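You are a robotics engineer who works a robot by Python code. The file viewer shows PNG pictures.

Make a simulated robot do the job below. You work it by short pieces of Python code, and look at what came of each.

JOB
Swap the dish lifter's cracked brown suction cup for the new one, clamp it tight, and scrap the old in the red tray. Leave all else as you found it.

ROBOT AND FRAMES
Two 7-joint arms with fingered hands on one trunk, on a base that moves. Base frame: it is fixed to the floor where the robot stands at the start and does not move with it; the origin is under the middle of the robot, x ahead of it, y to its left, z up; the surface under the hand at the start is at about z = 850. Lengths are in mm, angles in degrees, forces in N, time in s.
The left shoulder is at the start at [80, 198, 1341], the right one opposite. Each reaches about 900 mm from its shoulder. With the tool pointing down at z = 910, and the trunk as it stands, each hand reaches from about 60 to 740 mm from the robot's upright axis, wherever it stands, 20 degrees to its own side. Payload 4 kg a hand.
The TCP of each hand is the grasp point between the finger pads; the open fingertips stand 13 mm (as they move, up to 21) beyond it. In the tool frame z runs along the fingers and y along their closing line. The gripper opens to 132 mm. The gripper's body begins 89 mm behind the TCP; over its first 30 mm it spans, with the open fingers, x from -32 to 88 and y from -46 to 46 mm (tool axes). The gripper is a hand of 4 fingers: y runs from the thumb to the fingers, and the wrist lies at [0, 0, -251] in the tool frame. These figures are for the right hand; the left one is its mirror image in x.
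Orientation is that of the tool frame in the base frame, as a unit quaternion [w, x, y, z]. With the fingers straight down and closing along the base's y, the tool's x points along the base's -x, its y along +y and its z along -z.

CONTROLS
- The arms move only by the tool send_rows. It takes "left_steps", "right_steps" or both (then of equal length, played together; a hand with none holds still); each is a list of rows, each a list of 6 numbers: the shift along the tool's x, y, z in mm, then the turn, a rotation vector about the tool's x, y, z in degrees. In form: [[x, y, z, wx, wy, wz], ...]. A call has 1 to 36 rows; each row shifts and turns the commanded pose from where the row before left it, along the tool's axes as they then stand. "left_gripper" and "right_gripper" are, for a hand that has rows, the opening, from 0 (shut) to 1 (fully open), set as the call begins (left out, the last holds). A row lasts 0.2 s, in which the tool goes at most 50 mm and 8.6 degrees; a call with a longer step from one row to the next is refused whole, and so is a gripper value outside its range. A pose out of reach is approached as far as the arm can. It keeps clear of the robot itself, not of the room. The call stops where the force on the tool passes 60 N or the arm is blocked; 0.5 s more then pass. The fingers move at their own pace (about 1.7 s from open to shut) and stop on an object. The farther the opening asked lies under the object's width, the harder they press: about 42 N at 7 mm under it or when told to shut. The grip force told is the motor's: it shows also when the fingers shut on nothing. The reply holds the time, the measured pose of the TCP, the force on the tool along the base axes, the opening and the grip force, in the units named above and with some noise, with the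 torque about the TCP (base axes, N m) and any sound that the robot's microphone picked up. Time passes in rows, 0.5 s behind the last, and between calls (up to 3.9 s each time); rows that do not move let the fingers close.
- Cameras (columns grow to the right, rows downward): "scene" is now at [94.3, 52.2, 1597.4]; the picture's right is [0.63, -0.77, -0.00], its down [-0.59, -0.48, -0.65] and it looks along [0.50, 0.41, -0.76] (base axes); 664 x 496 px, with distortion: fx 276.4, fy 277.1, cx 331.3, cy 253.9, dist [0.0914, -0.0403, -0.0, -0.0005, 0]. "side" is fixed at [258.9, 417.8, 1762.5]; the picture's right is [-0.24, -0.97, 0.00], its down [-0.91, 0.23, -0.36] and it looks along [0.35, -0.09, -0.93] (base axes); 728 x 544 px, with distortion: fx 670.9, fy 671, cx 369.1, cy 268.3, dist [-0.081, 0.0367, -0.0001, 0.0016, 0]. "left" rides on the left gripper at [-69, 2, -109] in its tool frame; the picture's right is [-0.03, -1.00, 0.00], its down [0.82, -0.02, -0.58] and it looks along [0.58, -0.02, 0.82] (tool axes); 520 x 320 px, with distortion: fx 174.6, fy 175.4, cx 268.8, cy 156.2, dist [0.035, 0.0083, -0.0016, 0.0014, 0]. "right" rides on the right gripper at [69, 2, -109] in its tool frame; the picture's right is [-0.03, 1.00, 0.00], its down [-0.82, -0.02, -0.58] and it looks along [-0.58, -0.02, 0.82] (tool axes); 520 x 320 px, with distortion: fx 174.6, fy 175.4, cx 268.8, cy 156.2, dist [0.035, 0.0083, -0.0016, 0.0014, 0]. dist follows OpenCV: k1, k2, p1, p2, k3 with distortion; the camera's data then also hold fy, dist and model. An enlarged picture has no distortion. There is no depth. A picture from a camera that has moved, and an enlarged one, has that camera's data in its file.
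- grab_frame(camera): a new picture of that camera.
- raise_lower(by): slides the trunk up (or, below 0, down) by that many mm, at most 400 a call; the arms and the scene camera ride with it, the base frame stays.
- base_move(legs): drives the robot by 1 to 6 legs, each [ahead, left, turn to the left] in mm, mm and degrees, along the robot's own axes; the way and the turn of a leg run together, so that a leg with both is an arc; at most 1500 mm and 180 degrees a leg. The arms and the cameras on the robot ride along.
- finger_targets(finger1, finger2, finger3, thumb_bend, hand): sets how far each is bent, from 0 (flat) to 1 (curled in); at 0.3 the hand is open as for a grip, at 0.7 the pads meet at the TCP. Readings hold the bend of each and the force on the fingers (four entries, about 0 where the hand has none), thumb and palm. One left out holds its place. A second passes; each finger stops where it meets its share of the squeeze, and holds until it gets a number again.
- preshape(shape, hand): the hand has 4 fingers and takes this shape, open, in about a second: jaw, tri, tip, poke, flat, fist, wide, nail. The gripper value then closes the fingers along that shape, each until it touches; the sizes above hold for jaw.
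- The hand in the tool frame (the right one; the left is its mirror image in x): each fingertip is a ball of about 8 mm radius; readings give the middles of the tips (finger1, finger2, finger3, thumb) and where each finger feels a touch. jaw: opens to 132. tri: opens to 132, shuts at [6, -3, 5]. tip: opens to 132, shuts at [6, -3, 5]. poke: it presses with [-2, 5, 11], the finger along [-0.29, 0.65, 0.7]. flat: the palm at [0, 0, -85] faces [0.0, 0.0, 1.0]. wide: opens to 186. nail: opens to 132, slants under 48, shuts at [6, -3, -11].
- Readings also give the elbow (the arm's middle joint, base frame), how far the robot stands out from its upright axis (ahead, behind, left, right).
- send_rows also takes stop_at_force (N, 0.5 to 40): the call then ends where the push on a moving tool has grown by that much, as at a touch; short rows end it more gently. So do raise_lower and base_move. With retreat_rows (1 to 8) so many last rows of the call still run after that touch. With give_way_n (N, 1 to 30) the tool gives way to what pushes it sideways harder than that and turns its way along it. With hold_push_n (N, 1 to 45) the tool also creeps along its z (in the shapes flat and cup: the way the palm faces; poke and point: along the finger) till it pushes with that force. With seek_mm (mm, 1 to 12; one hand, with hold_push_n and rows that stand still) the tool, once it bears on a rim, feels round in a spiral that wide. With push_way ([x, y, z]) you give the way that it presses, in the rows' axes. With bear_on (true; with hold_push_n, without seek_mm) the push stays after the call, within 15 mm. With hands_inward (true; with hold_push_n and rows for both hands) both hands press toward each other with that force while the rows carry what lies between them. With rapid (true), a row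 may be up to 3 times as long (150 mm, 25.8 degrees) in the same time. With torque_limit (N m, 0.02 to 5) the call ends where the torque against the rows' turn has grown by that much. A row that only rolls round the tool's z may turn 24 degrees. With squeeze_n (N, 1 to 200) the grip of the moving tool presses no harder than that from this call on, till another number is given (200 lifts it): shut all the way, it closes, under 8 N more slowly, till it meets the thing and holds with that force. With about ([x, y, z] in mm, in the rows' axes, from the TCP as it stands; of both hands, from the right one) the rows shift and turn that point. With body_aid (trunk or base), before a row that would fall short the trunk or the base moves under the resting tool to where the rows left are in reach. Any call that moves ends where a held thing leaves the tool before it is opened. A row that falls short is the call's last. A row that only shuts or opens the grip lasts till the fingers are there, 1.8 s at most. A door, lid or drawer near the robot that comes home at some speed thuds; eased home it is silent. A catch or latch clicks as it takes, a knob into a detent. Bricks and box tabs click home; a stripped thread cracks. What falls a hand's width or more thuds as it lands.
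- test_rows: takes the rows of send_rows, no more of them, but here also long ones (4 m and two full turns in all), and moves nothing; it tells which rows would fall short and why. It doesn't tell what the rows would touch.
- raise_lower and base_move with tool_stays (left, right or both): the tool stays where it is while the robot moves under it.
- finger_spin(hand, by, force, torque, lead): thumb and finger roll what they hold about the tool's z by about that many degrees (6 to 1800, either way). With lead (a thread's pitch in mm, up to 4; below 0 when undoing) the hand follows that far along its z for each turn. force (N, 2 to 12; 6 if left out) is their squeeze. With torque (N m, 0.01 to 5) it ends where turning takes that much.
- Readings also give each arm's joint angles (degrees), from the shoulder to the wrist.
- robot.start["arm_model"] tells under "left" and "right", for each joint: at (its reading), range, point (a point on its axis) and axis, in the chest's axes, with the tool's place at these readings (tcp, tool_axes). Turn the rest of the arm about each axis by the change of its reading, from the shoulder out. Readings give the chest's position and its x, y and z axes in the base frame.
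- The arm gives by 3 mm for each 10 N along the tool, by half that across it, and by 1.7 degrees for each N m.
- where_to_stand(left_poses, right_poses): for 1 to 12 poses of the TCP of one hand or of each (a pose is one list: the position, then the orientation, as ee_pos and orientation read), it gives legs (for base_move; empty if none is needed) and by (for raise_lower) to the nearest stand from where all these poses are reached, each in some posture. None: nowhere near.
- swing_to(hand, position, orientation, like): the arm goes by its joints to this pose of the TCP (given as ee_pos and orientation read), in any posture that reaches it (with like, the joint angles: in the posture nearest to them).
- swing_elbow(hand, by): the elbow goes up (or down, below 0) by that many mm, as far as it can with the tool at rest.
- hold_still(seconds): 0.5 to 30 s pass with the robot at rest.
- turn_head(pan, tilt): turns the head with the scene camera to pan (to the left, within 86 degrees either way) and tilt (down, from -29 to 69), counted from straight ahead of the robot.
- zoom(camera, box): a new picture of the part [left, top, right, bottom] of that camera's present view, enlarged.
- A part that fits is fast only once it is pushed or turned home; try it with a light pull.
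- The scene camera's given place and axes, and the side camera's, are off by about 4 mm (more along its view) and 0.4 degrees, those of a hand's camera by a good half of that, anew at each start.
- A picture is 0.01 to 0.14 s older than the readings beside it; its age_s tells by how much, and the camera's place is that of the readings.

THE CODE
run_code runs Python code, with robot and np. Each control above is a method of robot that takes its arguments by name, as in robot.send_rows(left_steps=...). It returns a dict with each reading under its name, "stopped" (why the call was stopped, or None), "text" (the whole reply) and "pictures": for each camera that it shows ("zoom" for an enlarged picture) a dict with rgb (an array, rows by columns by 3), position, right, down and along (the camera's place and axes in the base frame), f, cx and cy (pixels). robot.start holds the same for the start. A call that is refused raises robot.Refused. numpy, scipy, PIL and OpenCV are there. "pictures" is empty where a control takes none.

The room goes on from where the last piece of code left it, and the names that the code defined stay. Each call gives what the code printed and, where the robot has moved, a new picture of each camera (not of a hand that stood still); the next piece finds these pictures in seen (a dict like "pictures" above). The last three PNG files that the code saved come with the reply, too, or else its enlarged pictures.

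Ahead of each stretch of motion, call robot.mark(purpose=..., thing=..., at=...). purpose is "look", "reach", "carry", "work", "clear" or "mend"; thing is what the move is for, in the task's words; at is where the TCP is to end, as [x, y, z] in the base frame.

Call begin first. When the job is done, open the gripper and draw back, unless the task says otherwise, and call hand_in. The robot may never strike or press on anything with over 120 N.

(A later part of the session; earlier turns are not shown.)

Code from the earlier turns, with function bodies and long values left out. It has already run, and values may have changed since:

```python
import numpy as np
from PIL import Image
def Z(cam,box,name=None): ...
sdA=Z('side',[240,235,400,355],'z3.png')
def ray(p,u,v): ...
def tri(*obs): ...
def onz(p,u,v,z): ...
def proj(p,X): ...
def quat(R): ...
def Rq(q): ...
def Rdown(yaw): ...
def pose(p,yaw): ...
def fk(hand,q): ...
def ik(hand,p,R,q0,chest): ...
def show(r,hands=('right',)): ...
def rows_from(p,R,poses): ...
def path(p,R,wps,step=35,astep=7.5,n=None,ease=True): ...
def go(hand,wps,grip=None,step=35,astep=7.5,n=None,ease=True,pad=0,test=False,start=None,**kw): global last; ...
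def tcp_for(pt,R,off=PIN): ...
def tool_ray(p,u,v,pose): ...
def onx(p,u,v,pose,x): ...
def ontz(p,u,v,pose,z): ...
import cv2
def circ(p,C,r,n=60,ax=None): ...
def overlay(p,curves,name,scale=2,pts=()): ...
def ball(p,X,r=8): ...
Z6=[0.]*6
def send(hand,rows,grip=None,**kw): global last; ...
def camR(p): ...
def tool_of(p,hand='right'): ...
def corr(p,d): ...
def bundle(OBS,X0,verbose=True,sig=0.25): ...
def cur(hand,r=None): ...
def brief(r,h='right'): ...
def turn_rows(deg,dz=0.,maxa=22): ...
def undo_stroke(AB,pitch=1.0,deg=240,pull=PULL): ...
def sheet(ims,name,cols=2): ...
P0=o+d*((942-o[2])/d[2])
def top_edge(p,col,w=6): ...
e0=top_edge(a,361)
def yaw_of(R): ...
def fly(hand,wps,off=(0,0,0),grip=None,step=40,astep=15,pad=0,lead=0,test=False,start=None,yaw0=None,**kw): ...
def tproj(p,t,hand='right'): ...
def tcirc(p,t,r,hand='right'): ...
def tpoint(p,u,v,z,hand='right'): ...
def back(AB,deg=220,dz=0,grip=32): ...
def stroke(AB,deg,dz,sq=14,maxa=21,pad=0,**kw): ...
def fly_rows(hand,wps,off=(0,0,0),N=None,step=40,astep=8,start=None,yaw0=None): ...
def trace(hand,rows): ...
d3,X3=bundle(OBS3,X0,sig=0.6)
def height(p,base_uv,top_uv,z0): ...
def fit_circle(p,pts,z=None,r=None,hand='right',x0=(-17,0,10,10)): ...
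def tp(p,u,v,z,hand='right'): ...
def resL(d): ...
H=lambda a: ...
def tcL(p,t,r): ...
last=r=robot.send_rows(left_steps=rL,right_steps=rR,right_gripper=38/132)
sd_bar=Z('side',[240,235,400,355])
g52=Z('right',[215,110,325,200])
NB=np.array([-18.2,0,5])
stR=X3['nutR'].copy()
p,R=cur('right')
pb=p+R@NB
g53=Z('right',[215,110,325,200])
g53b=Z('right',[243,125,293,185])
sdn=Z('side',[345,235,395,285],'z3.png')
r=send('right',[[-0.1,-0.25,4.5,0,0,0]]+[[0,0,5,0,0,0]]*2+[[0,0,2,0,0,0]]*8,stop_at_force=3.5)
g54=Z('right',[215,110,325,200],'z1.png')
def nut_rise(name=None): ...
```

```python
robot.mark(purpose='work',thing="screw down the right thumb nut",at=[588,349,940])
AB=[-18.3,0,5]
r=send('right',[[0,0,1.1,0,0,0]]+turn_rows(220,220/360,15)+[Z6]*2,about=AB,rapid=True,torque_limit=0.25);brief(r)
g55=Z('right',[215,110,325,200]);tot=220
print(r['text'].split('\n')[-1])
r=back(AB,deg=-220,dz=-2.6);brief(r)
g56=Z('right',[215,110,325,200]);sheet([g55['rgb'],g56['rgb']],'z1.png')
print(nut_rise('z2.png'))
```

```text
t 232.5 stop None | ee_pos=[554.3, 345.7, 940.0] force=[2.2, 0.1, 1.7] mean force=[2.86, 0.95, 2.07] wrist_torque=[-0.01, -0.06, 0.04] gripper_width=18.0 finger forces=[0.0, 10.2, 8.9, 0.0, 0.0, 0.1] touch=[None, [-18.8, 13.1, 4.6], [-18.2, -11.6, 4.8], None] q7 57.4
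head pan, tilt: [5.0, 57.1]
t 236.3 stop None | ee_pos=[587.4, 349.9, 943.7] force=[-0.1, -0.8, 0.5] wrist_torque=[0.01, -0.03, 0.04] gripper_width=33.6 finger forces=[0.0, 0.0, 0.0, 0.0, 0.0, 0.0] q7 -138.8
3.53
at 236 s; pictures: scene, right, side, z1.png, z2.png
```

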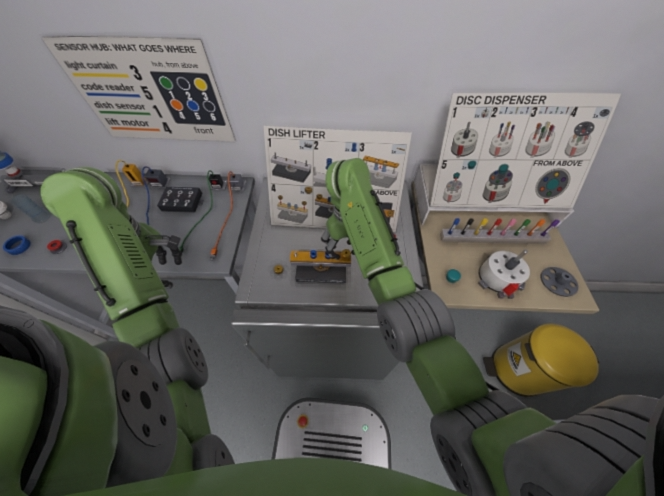

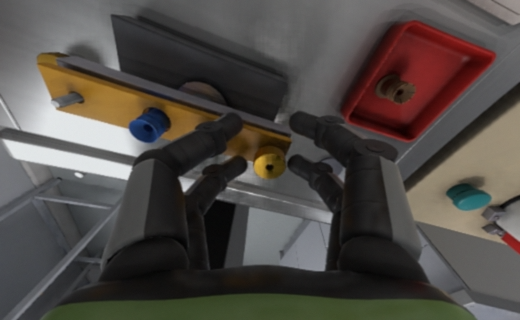

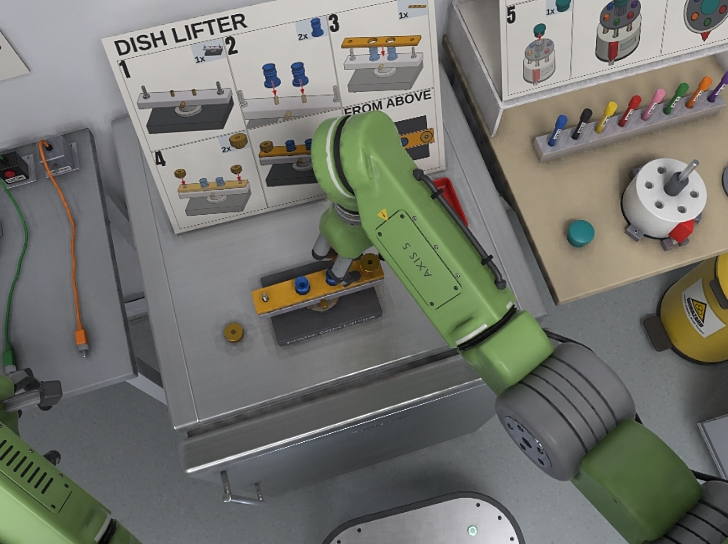

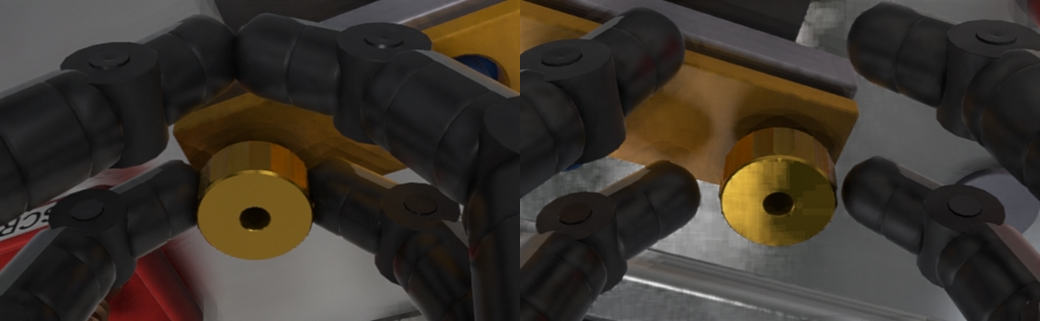

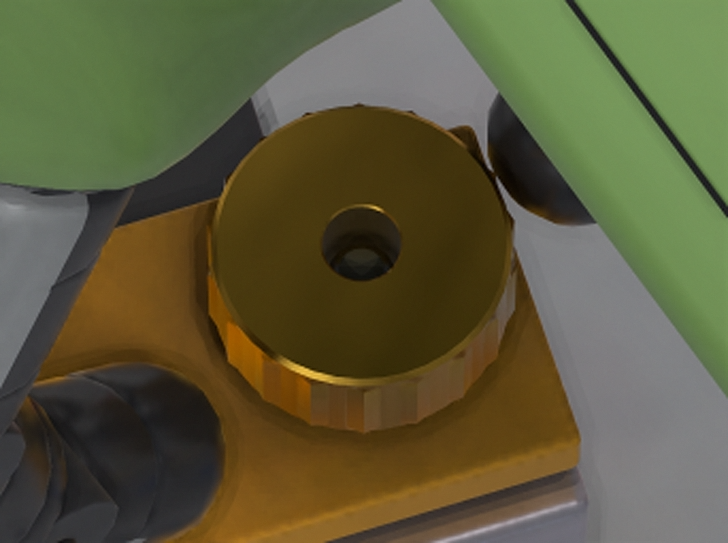

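```python
first=True
for i in range(5):
    send('right',[[0,0.8,0.5,0,0,0],Z6] if first else [Z6],grip=14/132,squeeze_n=12);first=False
    r=send('right',turn_rows(220,220/360,21),about=AB,rapid=True,torque_limit=0.25);brief(r);tot+=220
    if r['stopped']:break
    back(AB,deg=-220)
    rs=nut_rise();print(tot,rs)
    if rs<0.7:break
g57=Z('right',[215,110,325,200],'z1.png');print(nut_rise('z2.png'))
```

```text
t 244.8 stop None | ee_pos=[555.1, 347.5, 942.6] force=[3.0, 0.8, 1.8] wrist_torque=[0.08, -0.07, 0.09] gripper_width=18.3 finger forces=[0.0, 11.6, 10.3, 0.1, 0.0, 0.0] touch=[None, [-19.2, 13.3, 5.0], [-18.7, -11.3, 5.1], None] q7 60.1
440 2.59
t 253.0 stop None | ee_pos=[554.0, 347.7, 940.8] force=[3.5, 0.9, -1.6] wrist_torque=[0.05, 0.02, 0.04] gripper_width=16.5 finger forces=[0.0, 12.1, 10.0, 0.0, 0.0, 0.0] touch=[None, [-18.2, 12.9, 5.4], [-19.5, -11.1, 4.9], None] q7 59.8
660 2.11
t 261.5 stop None | ee_pos=[555.4, 345.9, 939.8] force=[2.6, 1.2, 0.1] wrist_torque=[0.01, 0.0, 0.04] gripper_width=16.3 finger forces=[0.0, 11.7, 9.9, 0.1, 0.1, 0.0] touch=[None, [-17.5, 14.1, 5.7], [-18.4, -11.3, 5.2], None] q7 64.8
880 1.41
t 269.2 stop None | ee_pos=[556.0, 346.1, 938.0] force=[1.5, 0.8, 0.0] wrist_torque=[0.01, -0.04, 0.06] gripper_width=16.6 finger forces=[0.0, 12.3, 9.7, 0.0, 0.0, 0.0] touch=[None, [-17.5, 12.4, 4.8], [-19.4, -11.7, 5.4], None] q7 64.4
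1100 0.7
t 277.0 stop None | ee_pos=[553.5, 347.7, 936.8] force=[0.7, 4.3, -2.2] wrist_torque=[0.03, 0.0, 0.09] gripper_width=16.4 finger forces=[0.0, 12.2, 8.5, 0.0, 0.0, 0.0] touch=[None, [-18.0, 12.6, 4.9], [-18.6, -12.1, 5.2], None] q7 64.2
t 281.6 stop None | ee_pos=[587.7, 347.6, 937.1] force=[-1.2, -1.1, 1.1] wrist_torque=[0.07, 0.02, 0.07] gripper_width=32.5 finger forces=[0.0, 0.0, 1.9, 0.0, 0.1, 0.0] touch=[None, None, [-14.0, -42.9, -4.8], None] q7 -136.4
1320 -38.36
-38.36
at 282 s; pictures: scene, right, side, z1.png, z2.png
```

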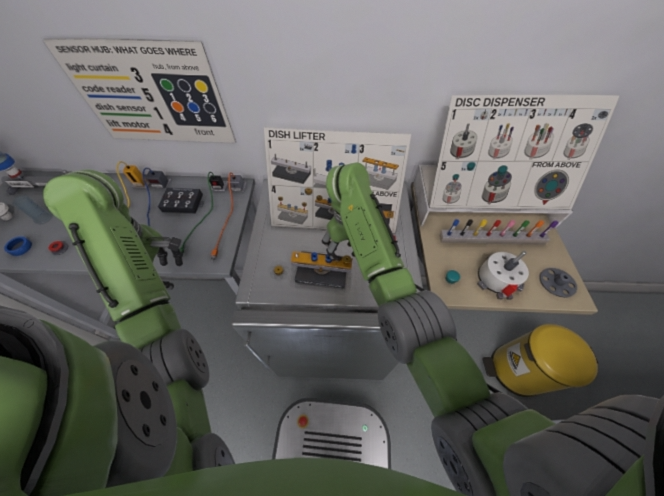

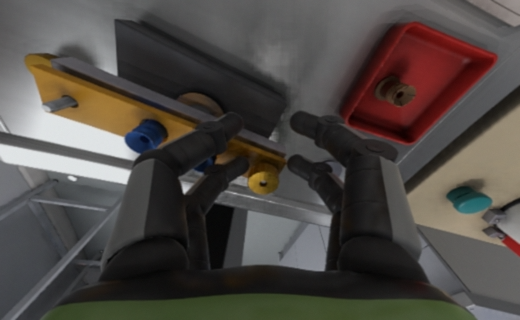

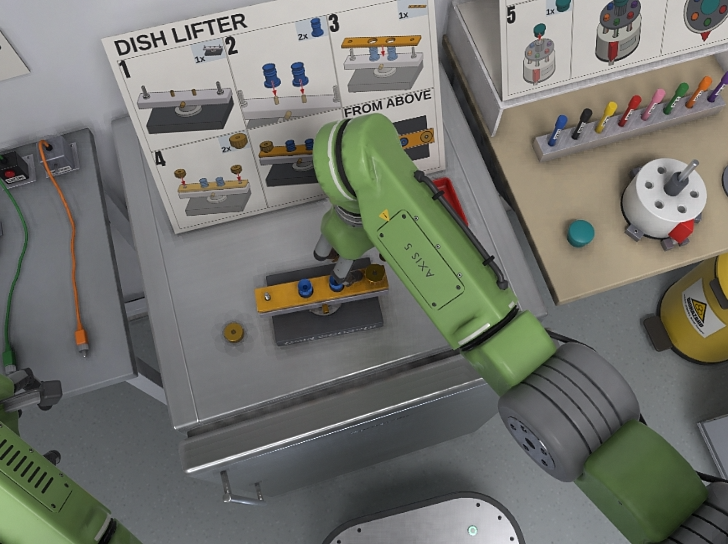

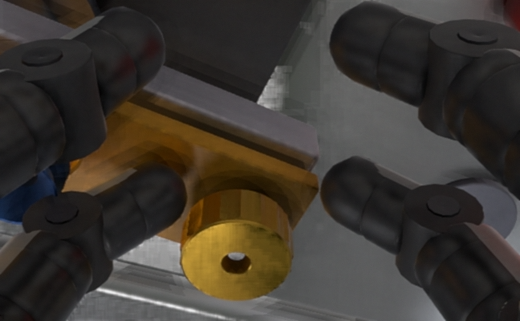

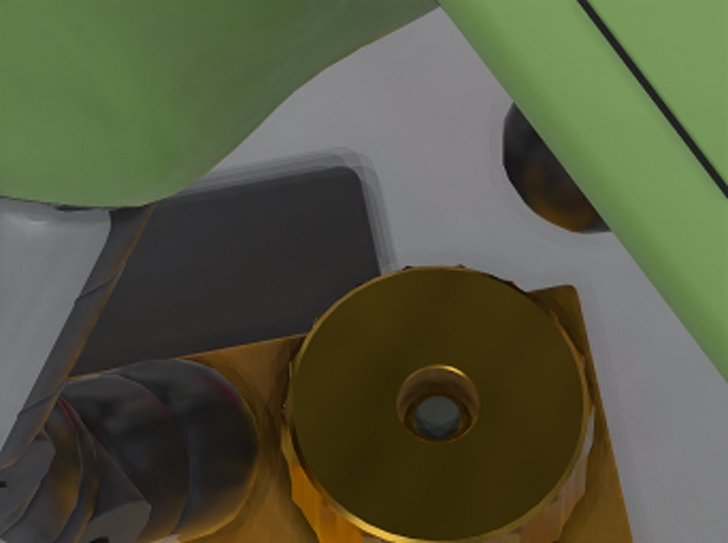

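```python
sd_m=Z('side',[240,235,400,355],'z1.png');sc_m=Z('scene',[286,238,356,290],'z2.png')
g58=Z('right',[20,60,300,220],'z3.png');print(tool_of(g58))
sdL2=Z('side',[252,284,282,312]);sdR2=Z('side',[358,258,390,288])
```

```text
(array([587.47818309, 347.42220472, 937.47449999]), array([[ 9.15079946e-01,  4.03261440e-01,  2.98369062e-03],
       [ 4.03272425e-01, -9.15058572e-01, -6.25793662e-03],
       [ 2.06667140e-04,  6.92975246e-03, -9.99975968e-01]]))
at 282 s; pictures: z1.png, z2.png, z3.png
```

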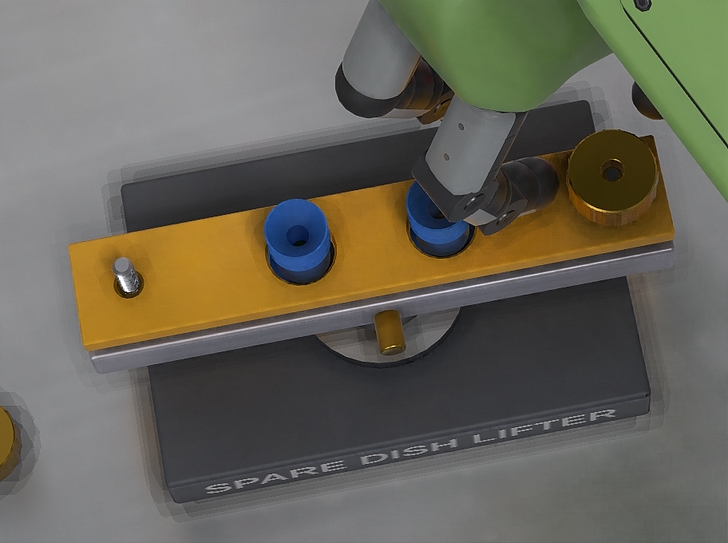

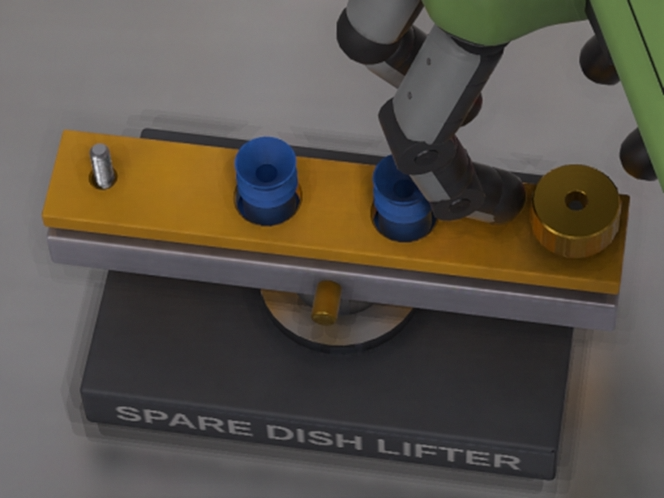

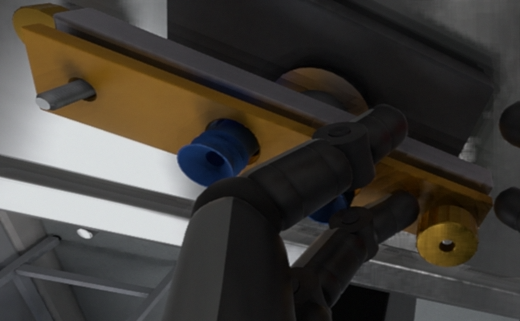

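```python
def side_delta(pa,ua,pb,ub,z): 
    oa,da=ray(pa,*ua);ob,db=ray(pb,*ub)
    return (ob+db*(z-ob[2])/db[2])-(oa+da*(z-oa[2])/da[2])
dR=side_delta(sdA,(590,128),sd_m,(612,172),942);dL=side_delta(sd_bar,(112,270),sd_m,(122,264),936.5)
print(dR,dL)
stR2=X3['nutR']+dR;stL2=X3['nutL']+dL;v=stL2-stR2;print(stR2,stL2,np.linalg.norm(v),np.degrees(np.arctan2(-v[0],v[1])))
P,R=tool_of(g57);t=tpoint(g57,236,263,937.3-941.7);print(t,P+R@t)
print(last['right_ee_pos'],last['trunk travel left (down, up)'],last['chest position'])
```

```text
[-14.83209102  -2.83495481   0.        ] [ 1.08978956 -3.14481251  0.        ]
[557.11999286 339.8063707  941.56387131] [564.49247933 482.63815065 941.28822358] 143.02219024116752 -2.9547893165596104
[-31.43  -4.47  -4.4 ] [556.9015135  338.86519913 941.83692271]
[587.7, 347.6, 937.1] [-760.0, 80.0] [48.6, 337.5, 1350.6]
at 282 s; pictures: none, as the robot has not moved
```

```python
stR=np.array([557.0,339.3,941.7]);stL=stL2.copy();BY2=-2.95
NB=np.array([-18.3,0,5])
robot.mark(purpose='mend',thing="right thumb nut",at=list(tcp_for([stR[0],stR[1],936],Rdown(140),NB)))
p,R=cur('right');pb=p+R@NB
r=fly('right',[(pb+[0,0,7],203.6),([stR[0]+4,stR[1]+1,940],190),([stR[0],stR[1],939.5],170),([stR[0],stR[1],936],140)],NB,yaw0=203,astep=8,step=5,pad=2);brief(r)
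g59=Z('right',[215,110,325,200]);overlay(g59,[tcirc(g59,[-18.3,0,-0.8],12.8),tcirc(g59,[-18.3,0,-0.8],3.3)],'z1.png');print(tool_of(g59)[0])
sd_m2=Z('side',[240,235,400,355]);Image.fromarray(((sd_m2['rgb'].astype(int)+sd_m['rgb'])//2).astype(np.uint8)).save('z2.png')
```

```text
t 285.0 stop None | ee_pos=[571.9, 327.2, 940.7] force=[0.3, 0.5, -0.5] mean force=[0.14, -0.3, 0.03] wrist_torque=[0.02, 0.0, 0.01] gripper_width=32.6 finger forces=[0.1, 0.0, 0.1, 0.1, 0.0, 0.0] q7 -80.6
[570.5945851  327.24754616 940.812995  ]
at 285 s; pictures: scene, right, side, z1.png, z2.png
```

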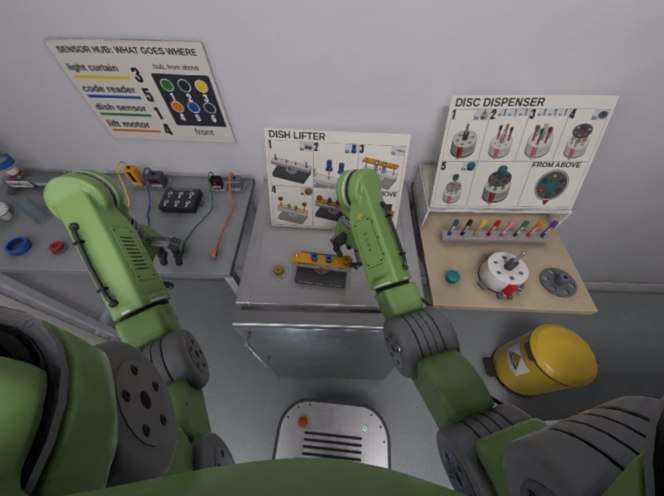

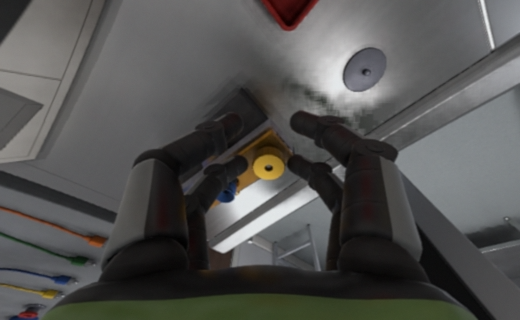

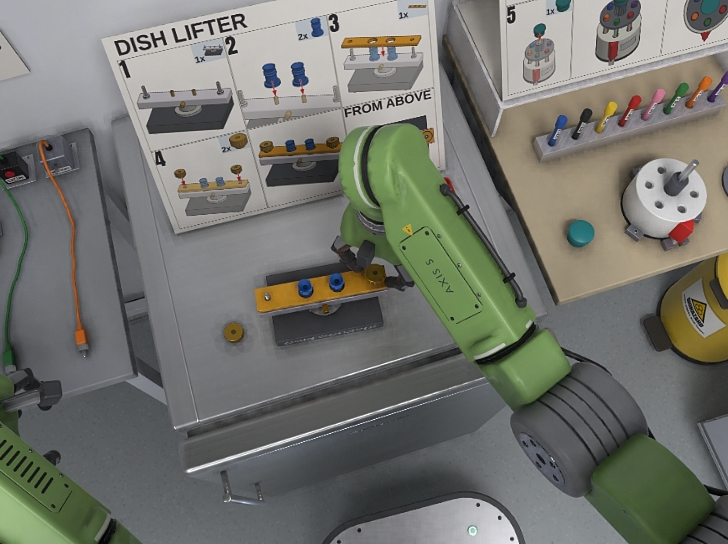

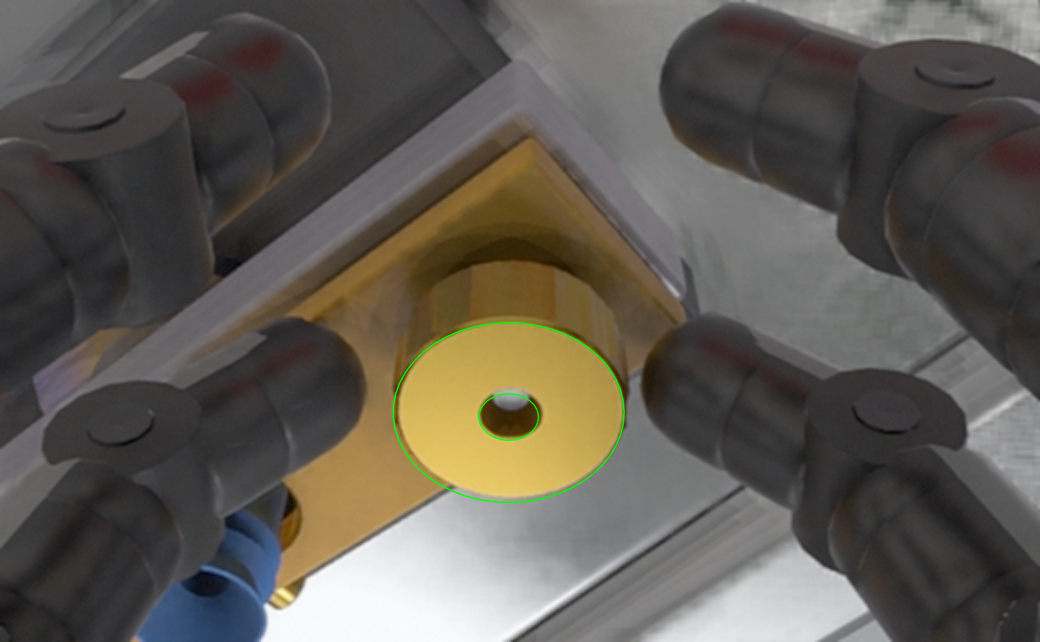

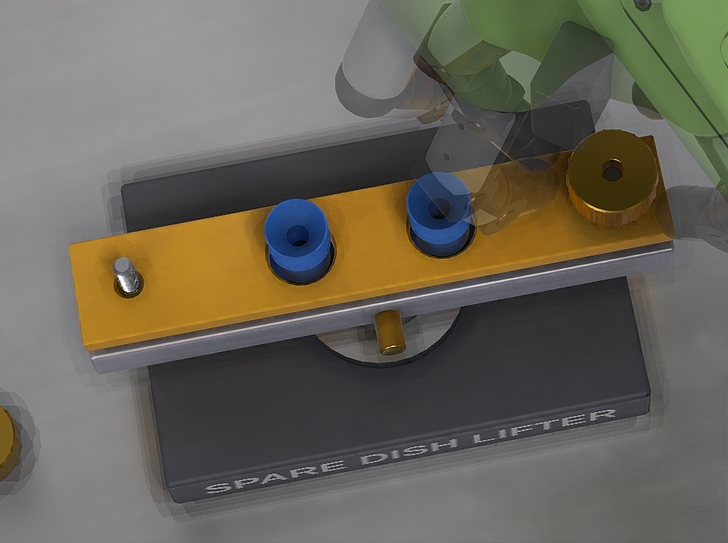

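```python
robot.mark(purpose='work',thing="tighten the right thumb nut",at=[557,321,941])
r=send('right',[[0,0.2,0.3,0,0,0]]+[Z6]*4,grip=14/132,squeeze_n=24);brief(r)
g60=Z('right',[215,110,325,200]);y0=yaw_of(tool_of(g60)[1])
r=send('right',[[0,0,0.015,0,0,6]]*22,about=AB,torque_limit=0.25);brief(r)
g61=Z('right',[215,110,325,200]);print(y0,yaw_of(tool_of(g61)[1]),tool_of(g61)[0]);sheet([g60['rgb'],g61['rgb']],'z1.png')
a=Z('side',[240,235,400,355]);Image.fromarray(((a['rgb'].astype(int)+sd_m2['rgb'])//2).astype(np.uint8)).save('z2.png')
```

```text
t 287.5 stop None | ee_pos=[570.6, 328.0, 939.0] force=[-2.2, 2.8, -1.1] mean force=[-2.08, 1.83, -1.61] wrist_torque=[-0.01, 0.01, 0.0] gripper_width=18.1 finger forces=[0.1, 20.9, 20.9, 0.0, 0.1, 0.0] touch=[None, [-16.7, 13.4, 4.2], [-17.4, -11.7, 4.6], None] q7 -80.5
t 292.4 stop None | ee_pos=[542.4, 336.2, 940.1] force=[5.3, -0.7, -3.1] wrist_torque=[-0.01, 0.03, -0.01] gripper_width=17.3 finger forces=[0.0, 15.7, 18.5, 0.1, 0.1, 0.0] touch=[None, [-17.2, 12.7, 4.5], [-17.5, -12.7, 4.8], None] q7 38.8
139.81550145257145 8.152603149012332 [542.03742008 335.21153977 940.54471047]
at 292 s; pictures: scene, right, side, z1.png, z2.png
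```

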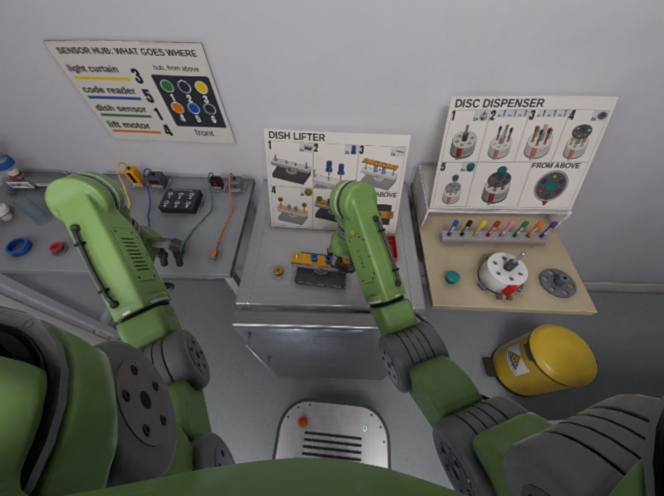

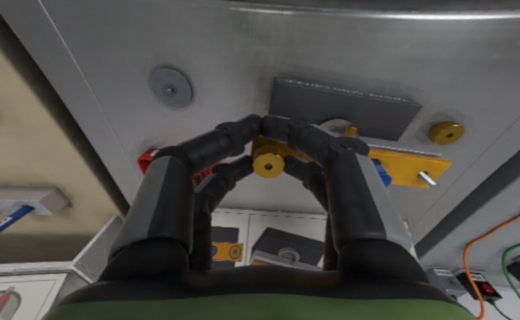

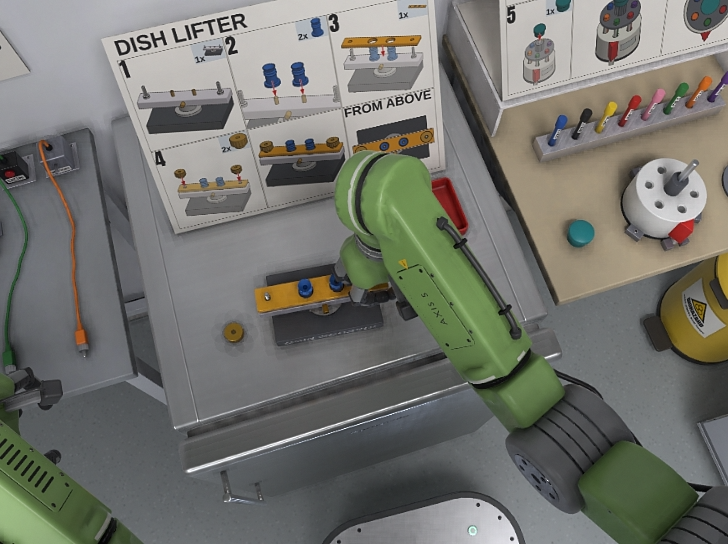

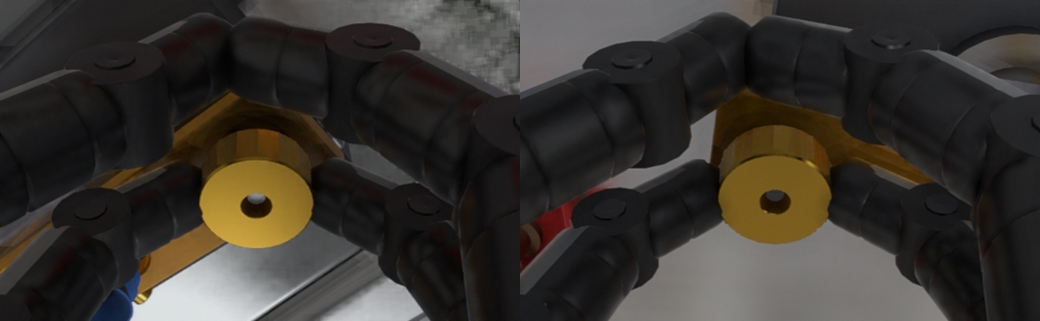

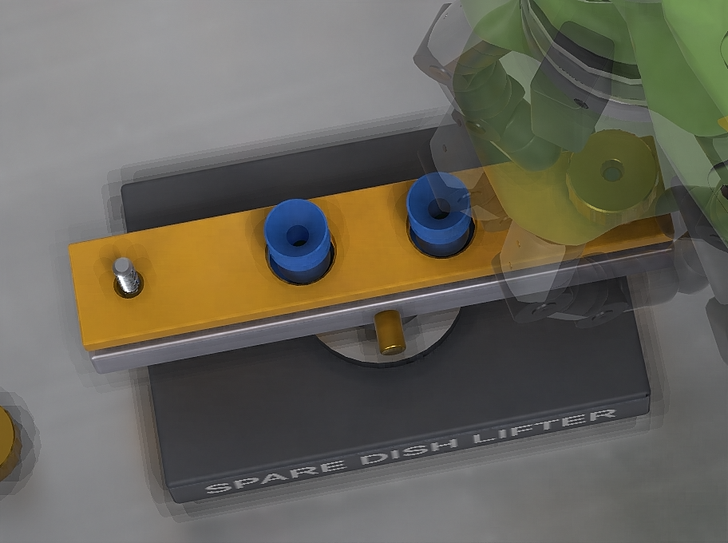

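```python
def swing(AB,deg,lift=3.0,dxy=(0,0),dz=0,grip=31):
    rows=turn_rows(deg,0,22);n=len(rows)
    rows=[[0,0,0,0,0,0],[0,0,0,0,0,0],[0,0,-lift,0,0,0]]+rows
    rows[-1][2]+=lift*0.5
    rows+=[[dxy[0],dxy[1],lift*0.5+dz,0,0,0]]
    r=send('right',rows,grip=grip/132,about=AB,rapid=True)
    if r['stopped'] or max(r['right_finger forces'])>0.6:brief(r)
    return r
def nutview(off,name=None):
    box=[215,110,325,200] if off[0]<0 else [215,85,325,165]
    g=Z('right',box)
    if name: overlay(g,[tcirc(g,[off[0],0,-0.8],12.8),tcirc(g,[off[0],0,-0.8],3.3)],name)
    return g
r=swing(AB,-132);brief(r)
g62=nutview(AB,'z1.png');print(tool_of(g62)[0])
sd_m3=Z('side',[240,235,400,355]);Image.fromarray(((sd_m3['rgb'].astype(int)+sd_m2['rgb'])//2).astype(np.uint8)).save('z2.png')
```

```text
t 296.1 stop None | ee_pos=[571.8, 329.0, 940.4] force=[0.2, 0.1, -0.6] wrist_torque=[-0.01, 0.01, 0.01] gripper_width=30.8 finger forces=[0.0, 0.0, 0.1, 0.1, 0.0, 0.0] q7 -79.0
[571.40203277 329.03718995 941.16196295]
at 296 s; pictures: scene, right, side, z1.png, z2.png
```

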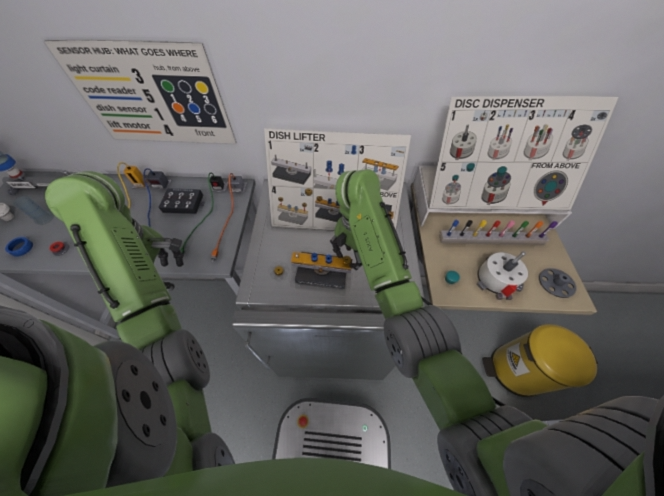

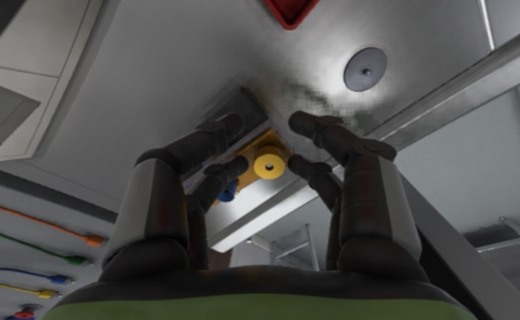

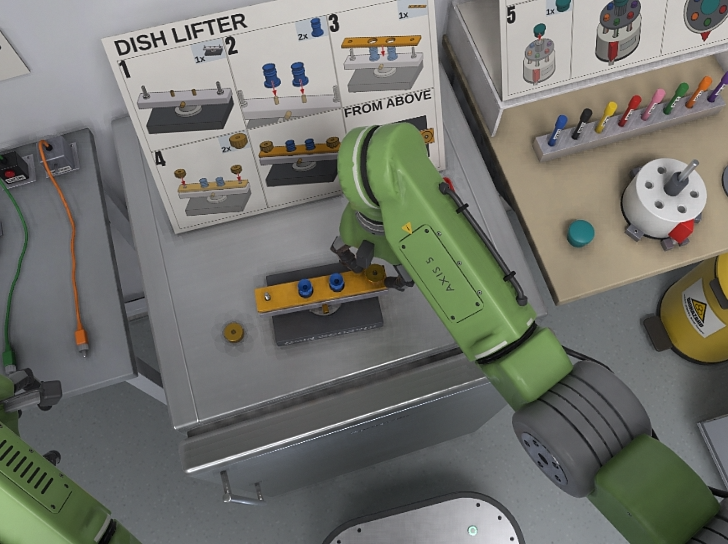

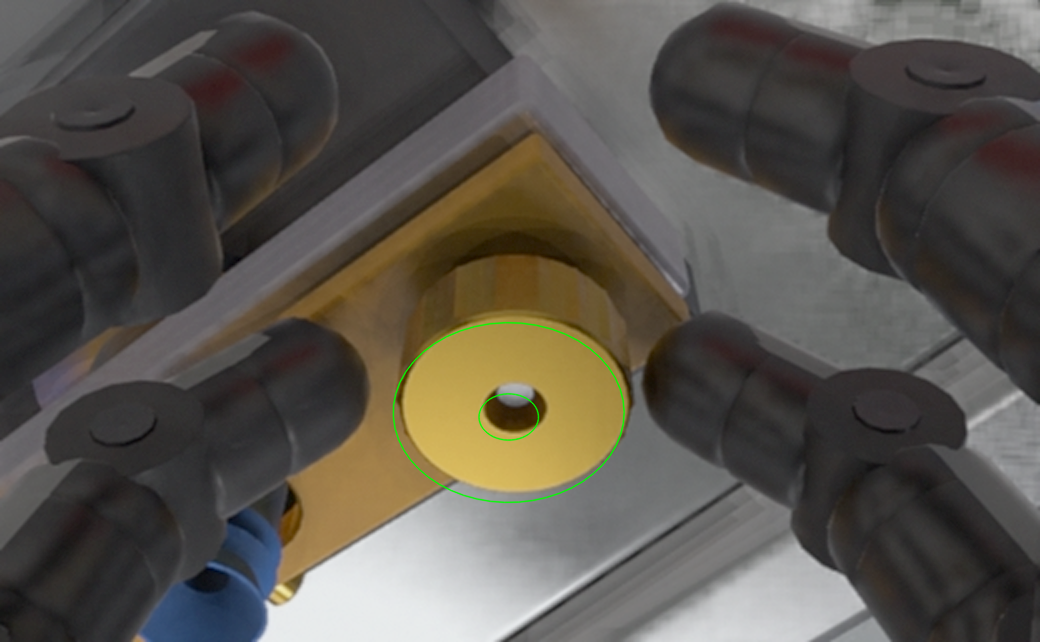

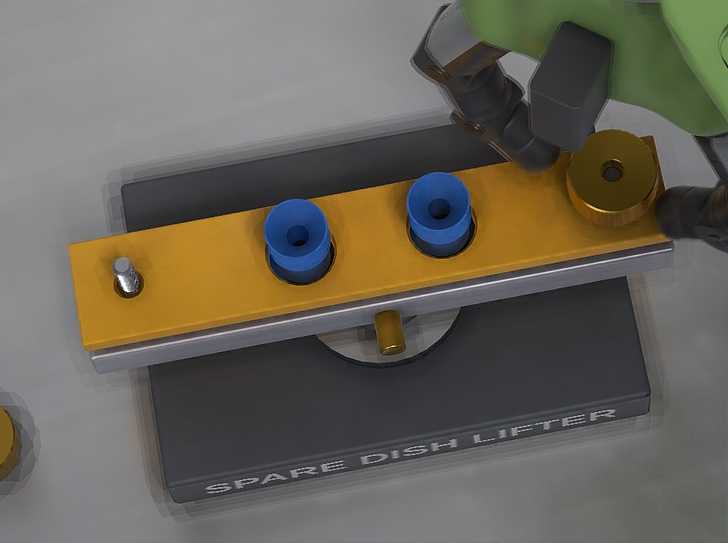

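```python
r=send('right',[[0.9,0.7,0.3,0,0,0]]+[Z6]*4,grip=14/132,squeeze_n=24);brief(r)
g63=Z('right',[215,110,325,200]);y0=yaw_of(tool_of(g63)[1])
r=send('right',[[0,0,0.015,0,0,6]]*24,about=AB,torque_limit=0.25);brief(r)
g64=Z('right',[215,110,325,200]);print(y0,yaw_of(tool_of(g64)[1]),tool_of(g64)[0]);sheet([g63['rgb'],g64['rgb']],'z1.png')
a=Z('side',[240,235,400,355]);Image.fromarray(((a['rgb'].astype(int)+sd_m3['rgb'])//2).astype(np.uint8)).save('z2.png')
```

```text
t 297.6 stop None | ee_pos=[572.0, 327.9, 939.4] force=[-0.2, 1.2, -1.0] mean force=[-0.43, 0.36, -1.21] wrist_torque=[0.0, -0.02, -0.06] gripper_width=17.6 finger forces=[0.0, 19.2, 19.3, 0.0, 0.1, 0.1] touch=[None, [-18.4, 13.0, 3.7], [-20.2, -12.0, 4.0], None] q7 -78.9
t 301.9 stop stopped in row 16 (right hand): the torque grew by the amount asked; the commanded pose is now the measured one | ee_pos=[548.8, 323.7, 939.7] force=[0.5, 0.2, -1.2] wrist_torque=[-0.01, 0.01, 0.16] gripper_width=17.7 finger forces=[0.1, 20.5, 21.1, 0.0, 0.1, 0.0] touch=[None, [-19.2, 12.4, 4.4], [-17.5, -11.6, 3.9], None] q7 -0.9
140.03115041719036 52.90475490295981 [546.53889118 324.47458274 938.34160275]
at 302 s; pictures: scene, right, side, z1.png, z2.png
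```

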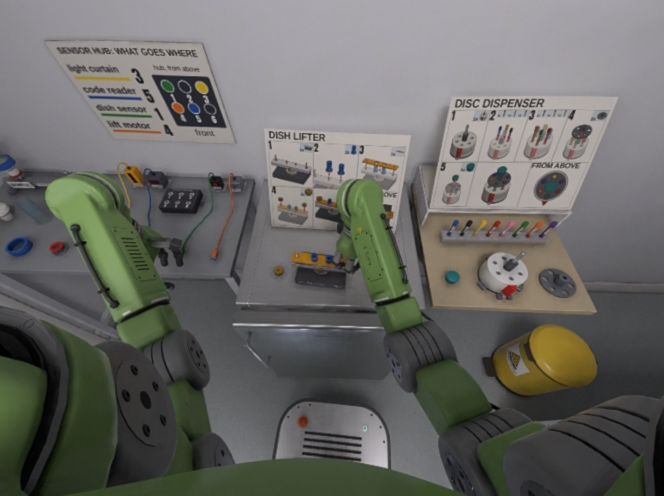

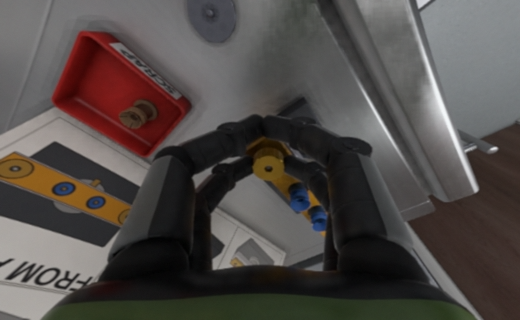

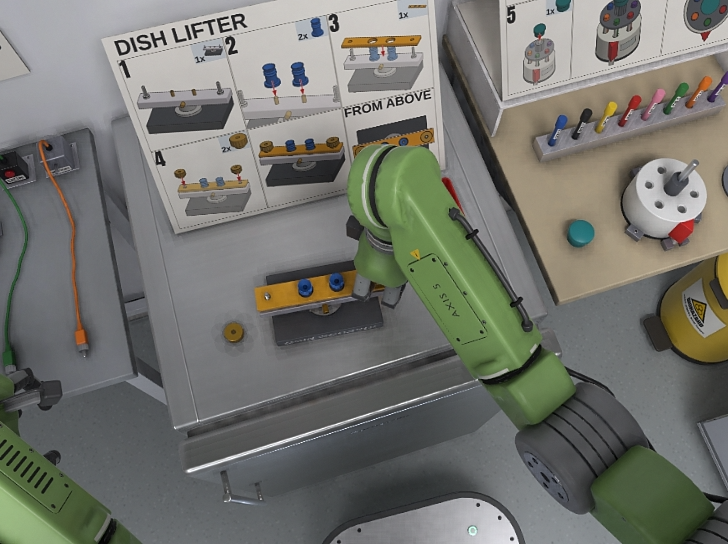

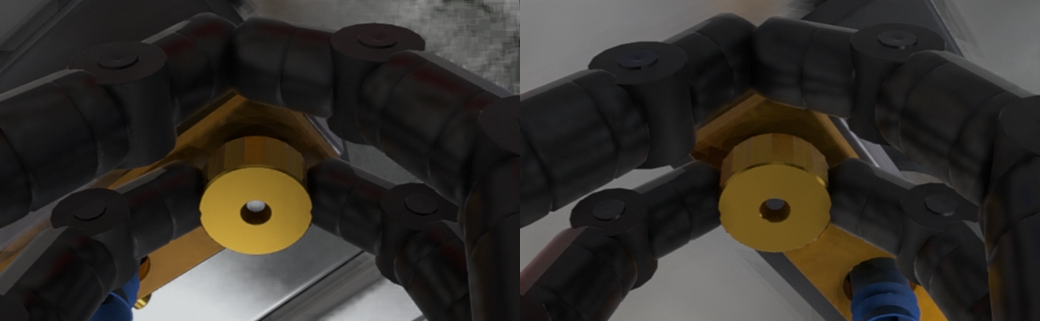

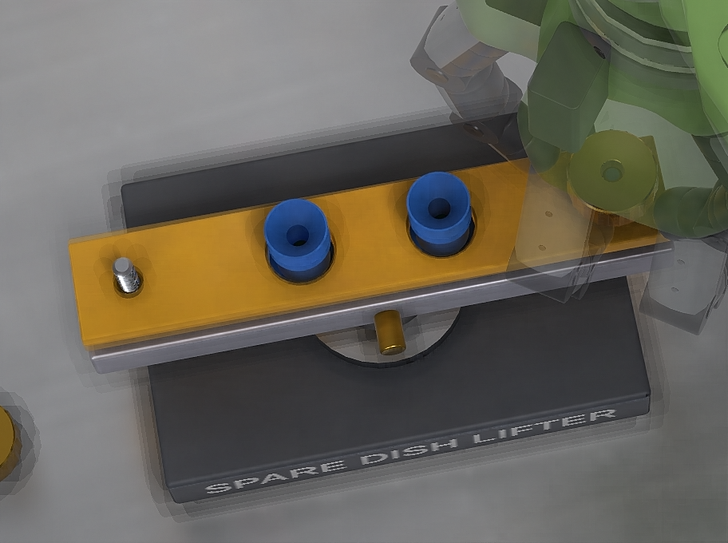

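```python
y0=yaw_of(tool_of(g64)[1])
r=send('right',[[0,0,0,0,0,2]]*10+[Z6]*2,about=AB,torque_limit=0.3);brief(r)
print('\n'.join(l for l in r['text'].split('\n') if not l.startswith(('left','right_','chest','stands','robot','head','trunk'))))
g65=Z('right',[215,110,325,200]);print(y0,yaw_of(tool_of(g65)[1]),tool_of(g65)[0]);sheet([g64['rgb'],g65['rgb']],'z1.png')
a=Z('side',[240,235,400,355]);Image.fromarray(((a['rgb'].astype(int)+sd_m3['rgb'])//2).astype(np.uint8)).save('z2.png')
sc_t=Z('scene',[286,238,356,290],'z3.png')
```

```text
t 305.2 stop None | ee_pos=[546.2, 330.0, 939.4] force=[6.2, 4.3, -2.5] mean force=[6.26, 3.79, -2.82] wrist_torque=[0.01, 0.01, 0.15] gripper_width=17.6 finger forces=[0.1, 18.5, 21.3, 0.1, 0.0, 0.1] touch=[None, [-17.6, 13.6, 4.3], [-16.5, -12.3, 3.4], None] q7 17.5
time_s: 305.2
right joints allow a turn about the tool's z of: [160.0, -210.0]
52.90475490295981 33.0867934119538 [545.01163922 329.48165043 940.45237923]
at 305 s; pictures: scene, right, side, z1.png, z2.png, z3.png
```

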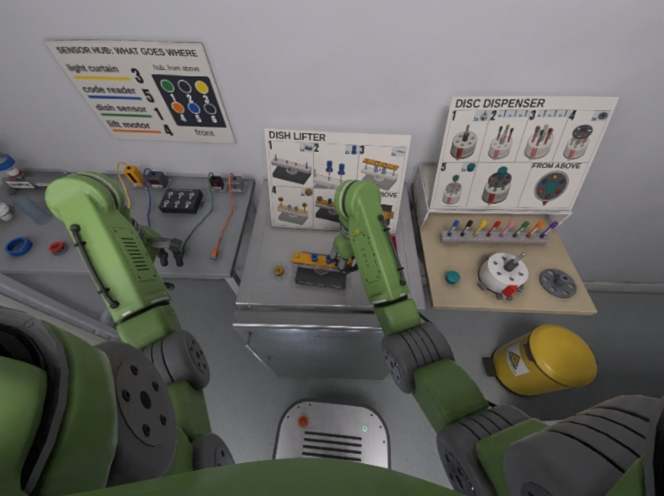

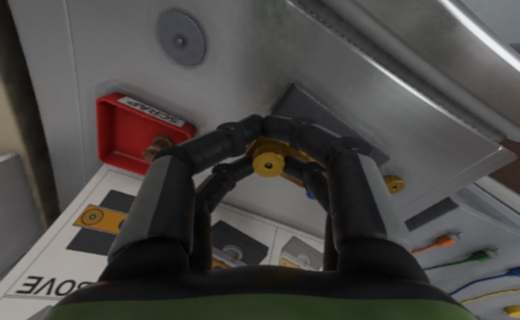

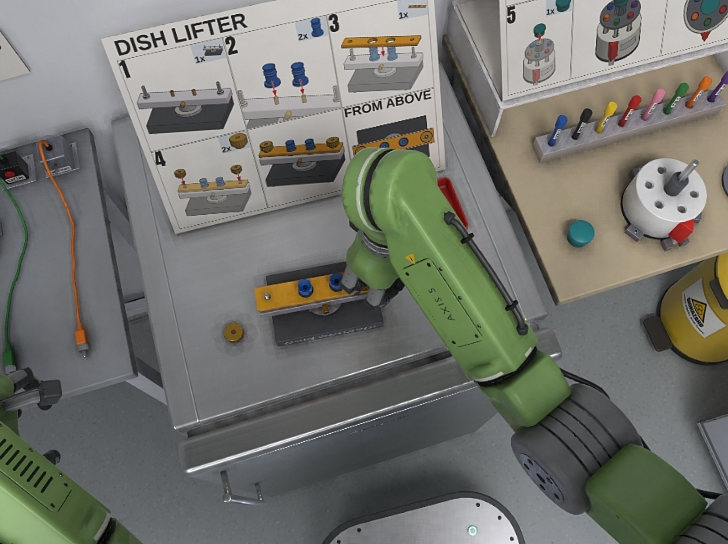

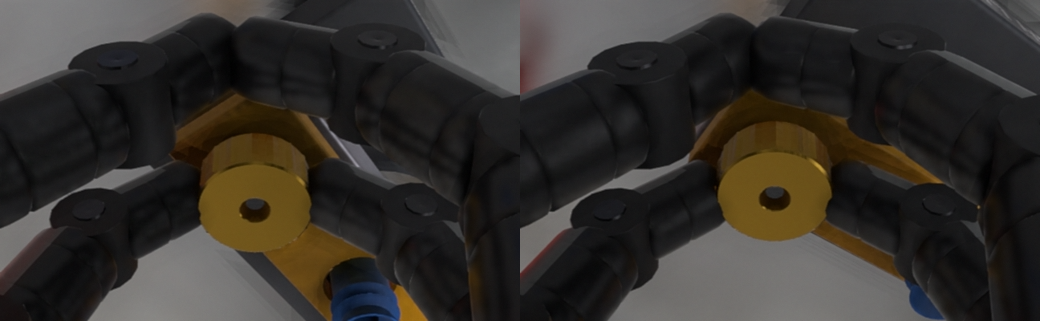

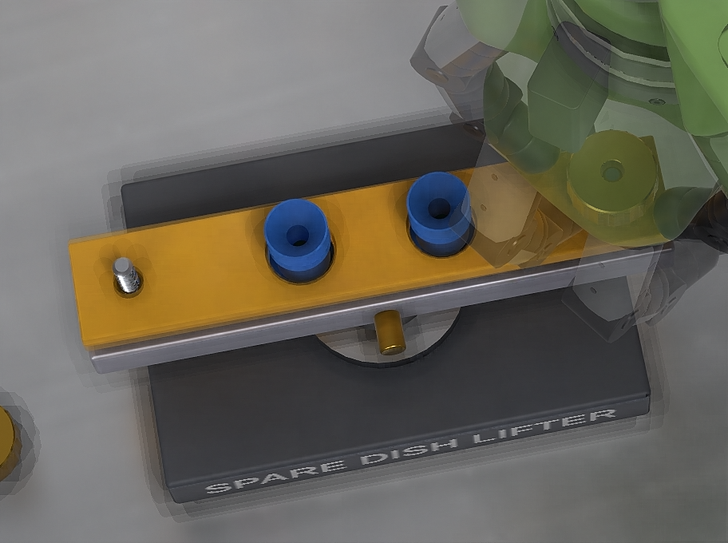

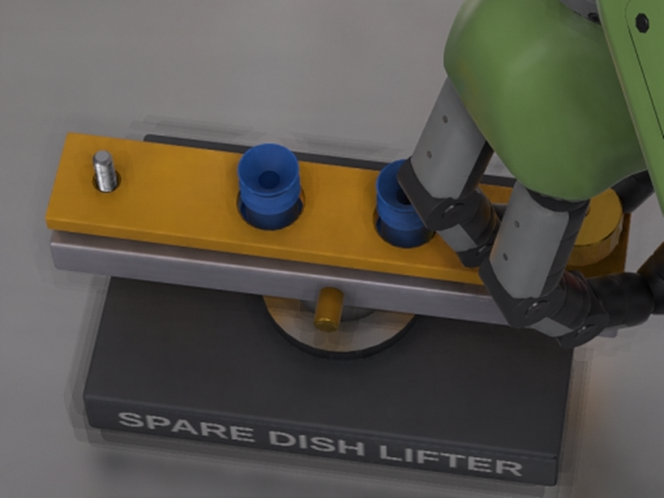

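```python
def crop(p,cx,cy,w=75,s=6):
    im=p['rgb'][max(0,cy-w):cy+w,cx-w:cx+w].astype(float);im=cv2.resize(im,None,fx=s/2,fy=s/2,interpolation=cv2.INTER_CUBIC)
    return np.clip((np.clip(im,0,255)/im.max())**0.8*255,0,255).astype(np.uint8)
sheet([crop(g63,256,195),crop(g64,255,193),crop(g65,254,182)],'z1.png',cols=3)
def knurl(p,cu,cv_,z=-1.5):
    c=tp(p,cu,cv_,z);ang=np.arange(-70,70,0.5);out=[]
    for a in np.radians(ang):
        v=[]
        for dz in (3,4.5,6,7.5,9):
            u=tproj(p,c+[12.8*np.cos(a),12.8*np.sin(a),dz]);v.append(cv2.getRectSubPix(p['rgb'].astype(np.float32),(1,1),(float(u[0]),float(u[1])))[0,0].sum())
        out.append(np.mean(v))
    g=np.abs(np.gradient(np.array(out)));
    res=[]
    for N in (20,24,28,30,32,36):
        zc=(g*np.exp(1j*N*np.radians(ang))).sum()/g.sum();res.append((N,round(abs(zc),2),round(np.degrees(np.angle(zc))/N,1)))
    return res
for nm,p,u,v in (('g60',g60,256,206),('g61',g61,254,202),('g63',g63,256,212),('g64',g64,254.5,209.5),('g65',g65,254,197.5)): print(nm,knurl(p,u,v))
```

```text
g60 [(20, np.float64(0.17), np.float64(0.9)), (24, np.float64(0.1), np.float64(5.8)), (28, np.float64(0.09), np.float64(-4.3)), (30, np.float64(0.18), np.float64(4.9)), (32, np.float64(0.21), np.float64(3.4)), (36, np.float64(0.18), np.float64(1.5))]
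g61 [(20, np.float64(0.03), np.float64(-2.2)), (24, np.float64(0.06), np.float64(3.4)), (28, np.float64(0.04), np.float64(-2.4)), (30, np.float64(0.17), np.float64(5.7)), (32, np.float64(0.21), np.float64(0.5)), (36, np.float64(0.06), np.float64(0.3))]
g63 [(20, np.float64(0.09), np.float64(6.3)), (24, np.float64(0.06), np.float64(4.3)), (28, np.float64(0.07), np.float64(5.4)), (30, np.float64(0.16), np.float64(4.4)), (32, np.float64(0.21), np.float64(0.5)), (36, np.float64(0.06), np.float64(-4.0))]
g64 [(20, np.float64(0.04), np.float64(-4.1)), (24, np.float64(0.13), np.float64(7.4)), (28, np.float64(0.2), np.float64(5.0)), (30, np.float64(0.18), np.float64(-5.1)), (32, np.float64(0.39), np.float64(-0.9)), (36, np.float64(0.08), np.float64(-0.8))]
g65 [(20, np.float64(0.13), np.float64(4.4)), (24, np.float64(0.11), np.float64(2.0)), (28, np.float64(0.05), np.float64(-5.2)), (30, np.float64(0.1), np.float64(5.7)), (32, np.float64(0.21), np.float64(3.1)), (36, np.float64(0.09), np.float64(2.3))]
at 305 s; pictures: z1.png
```

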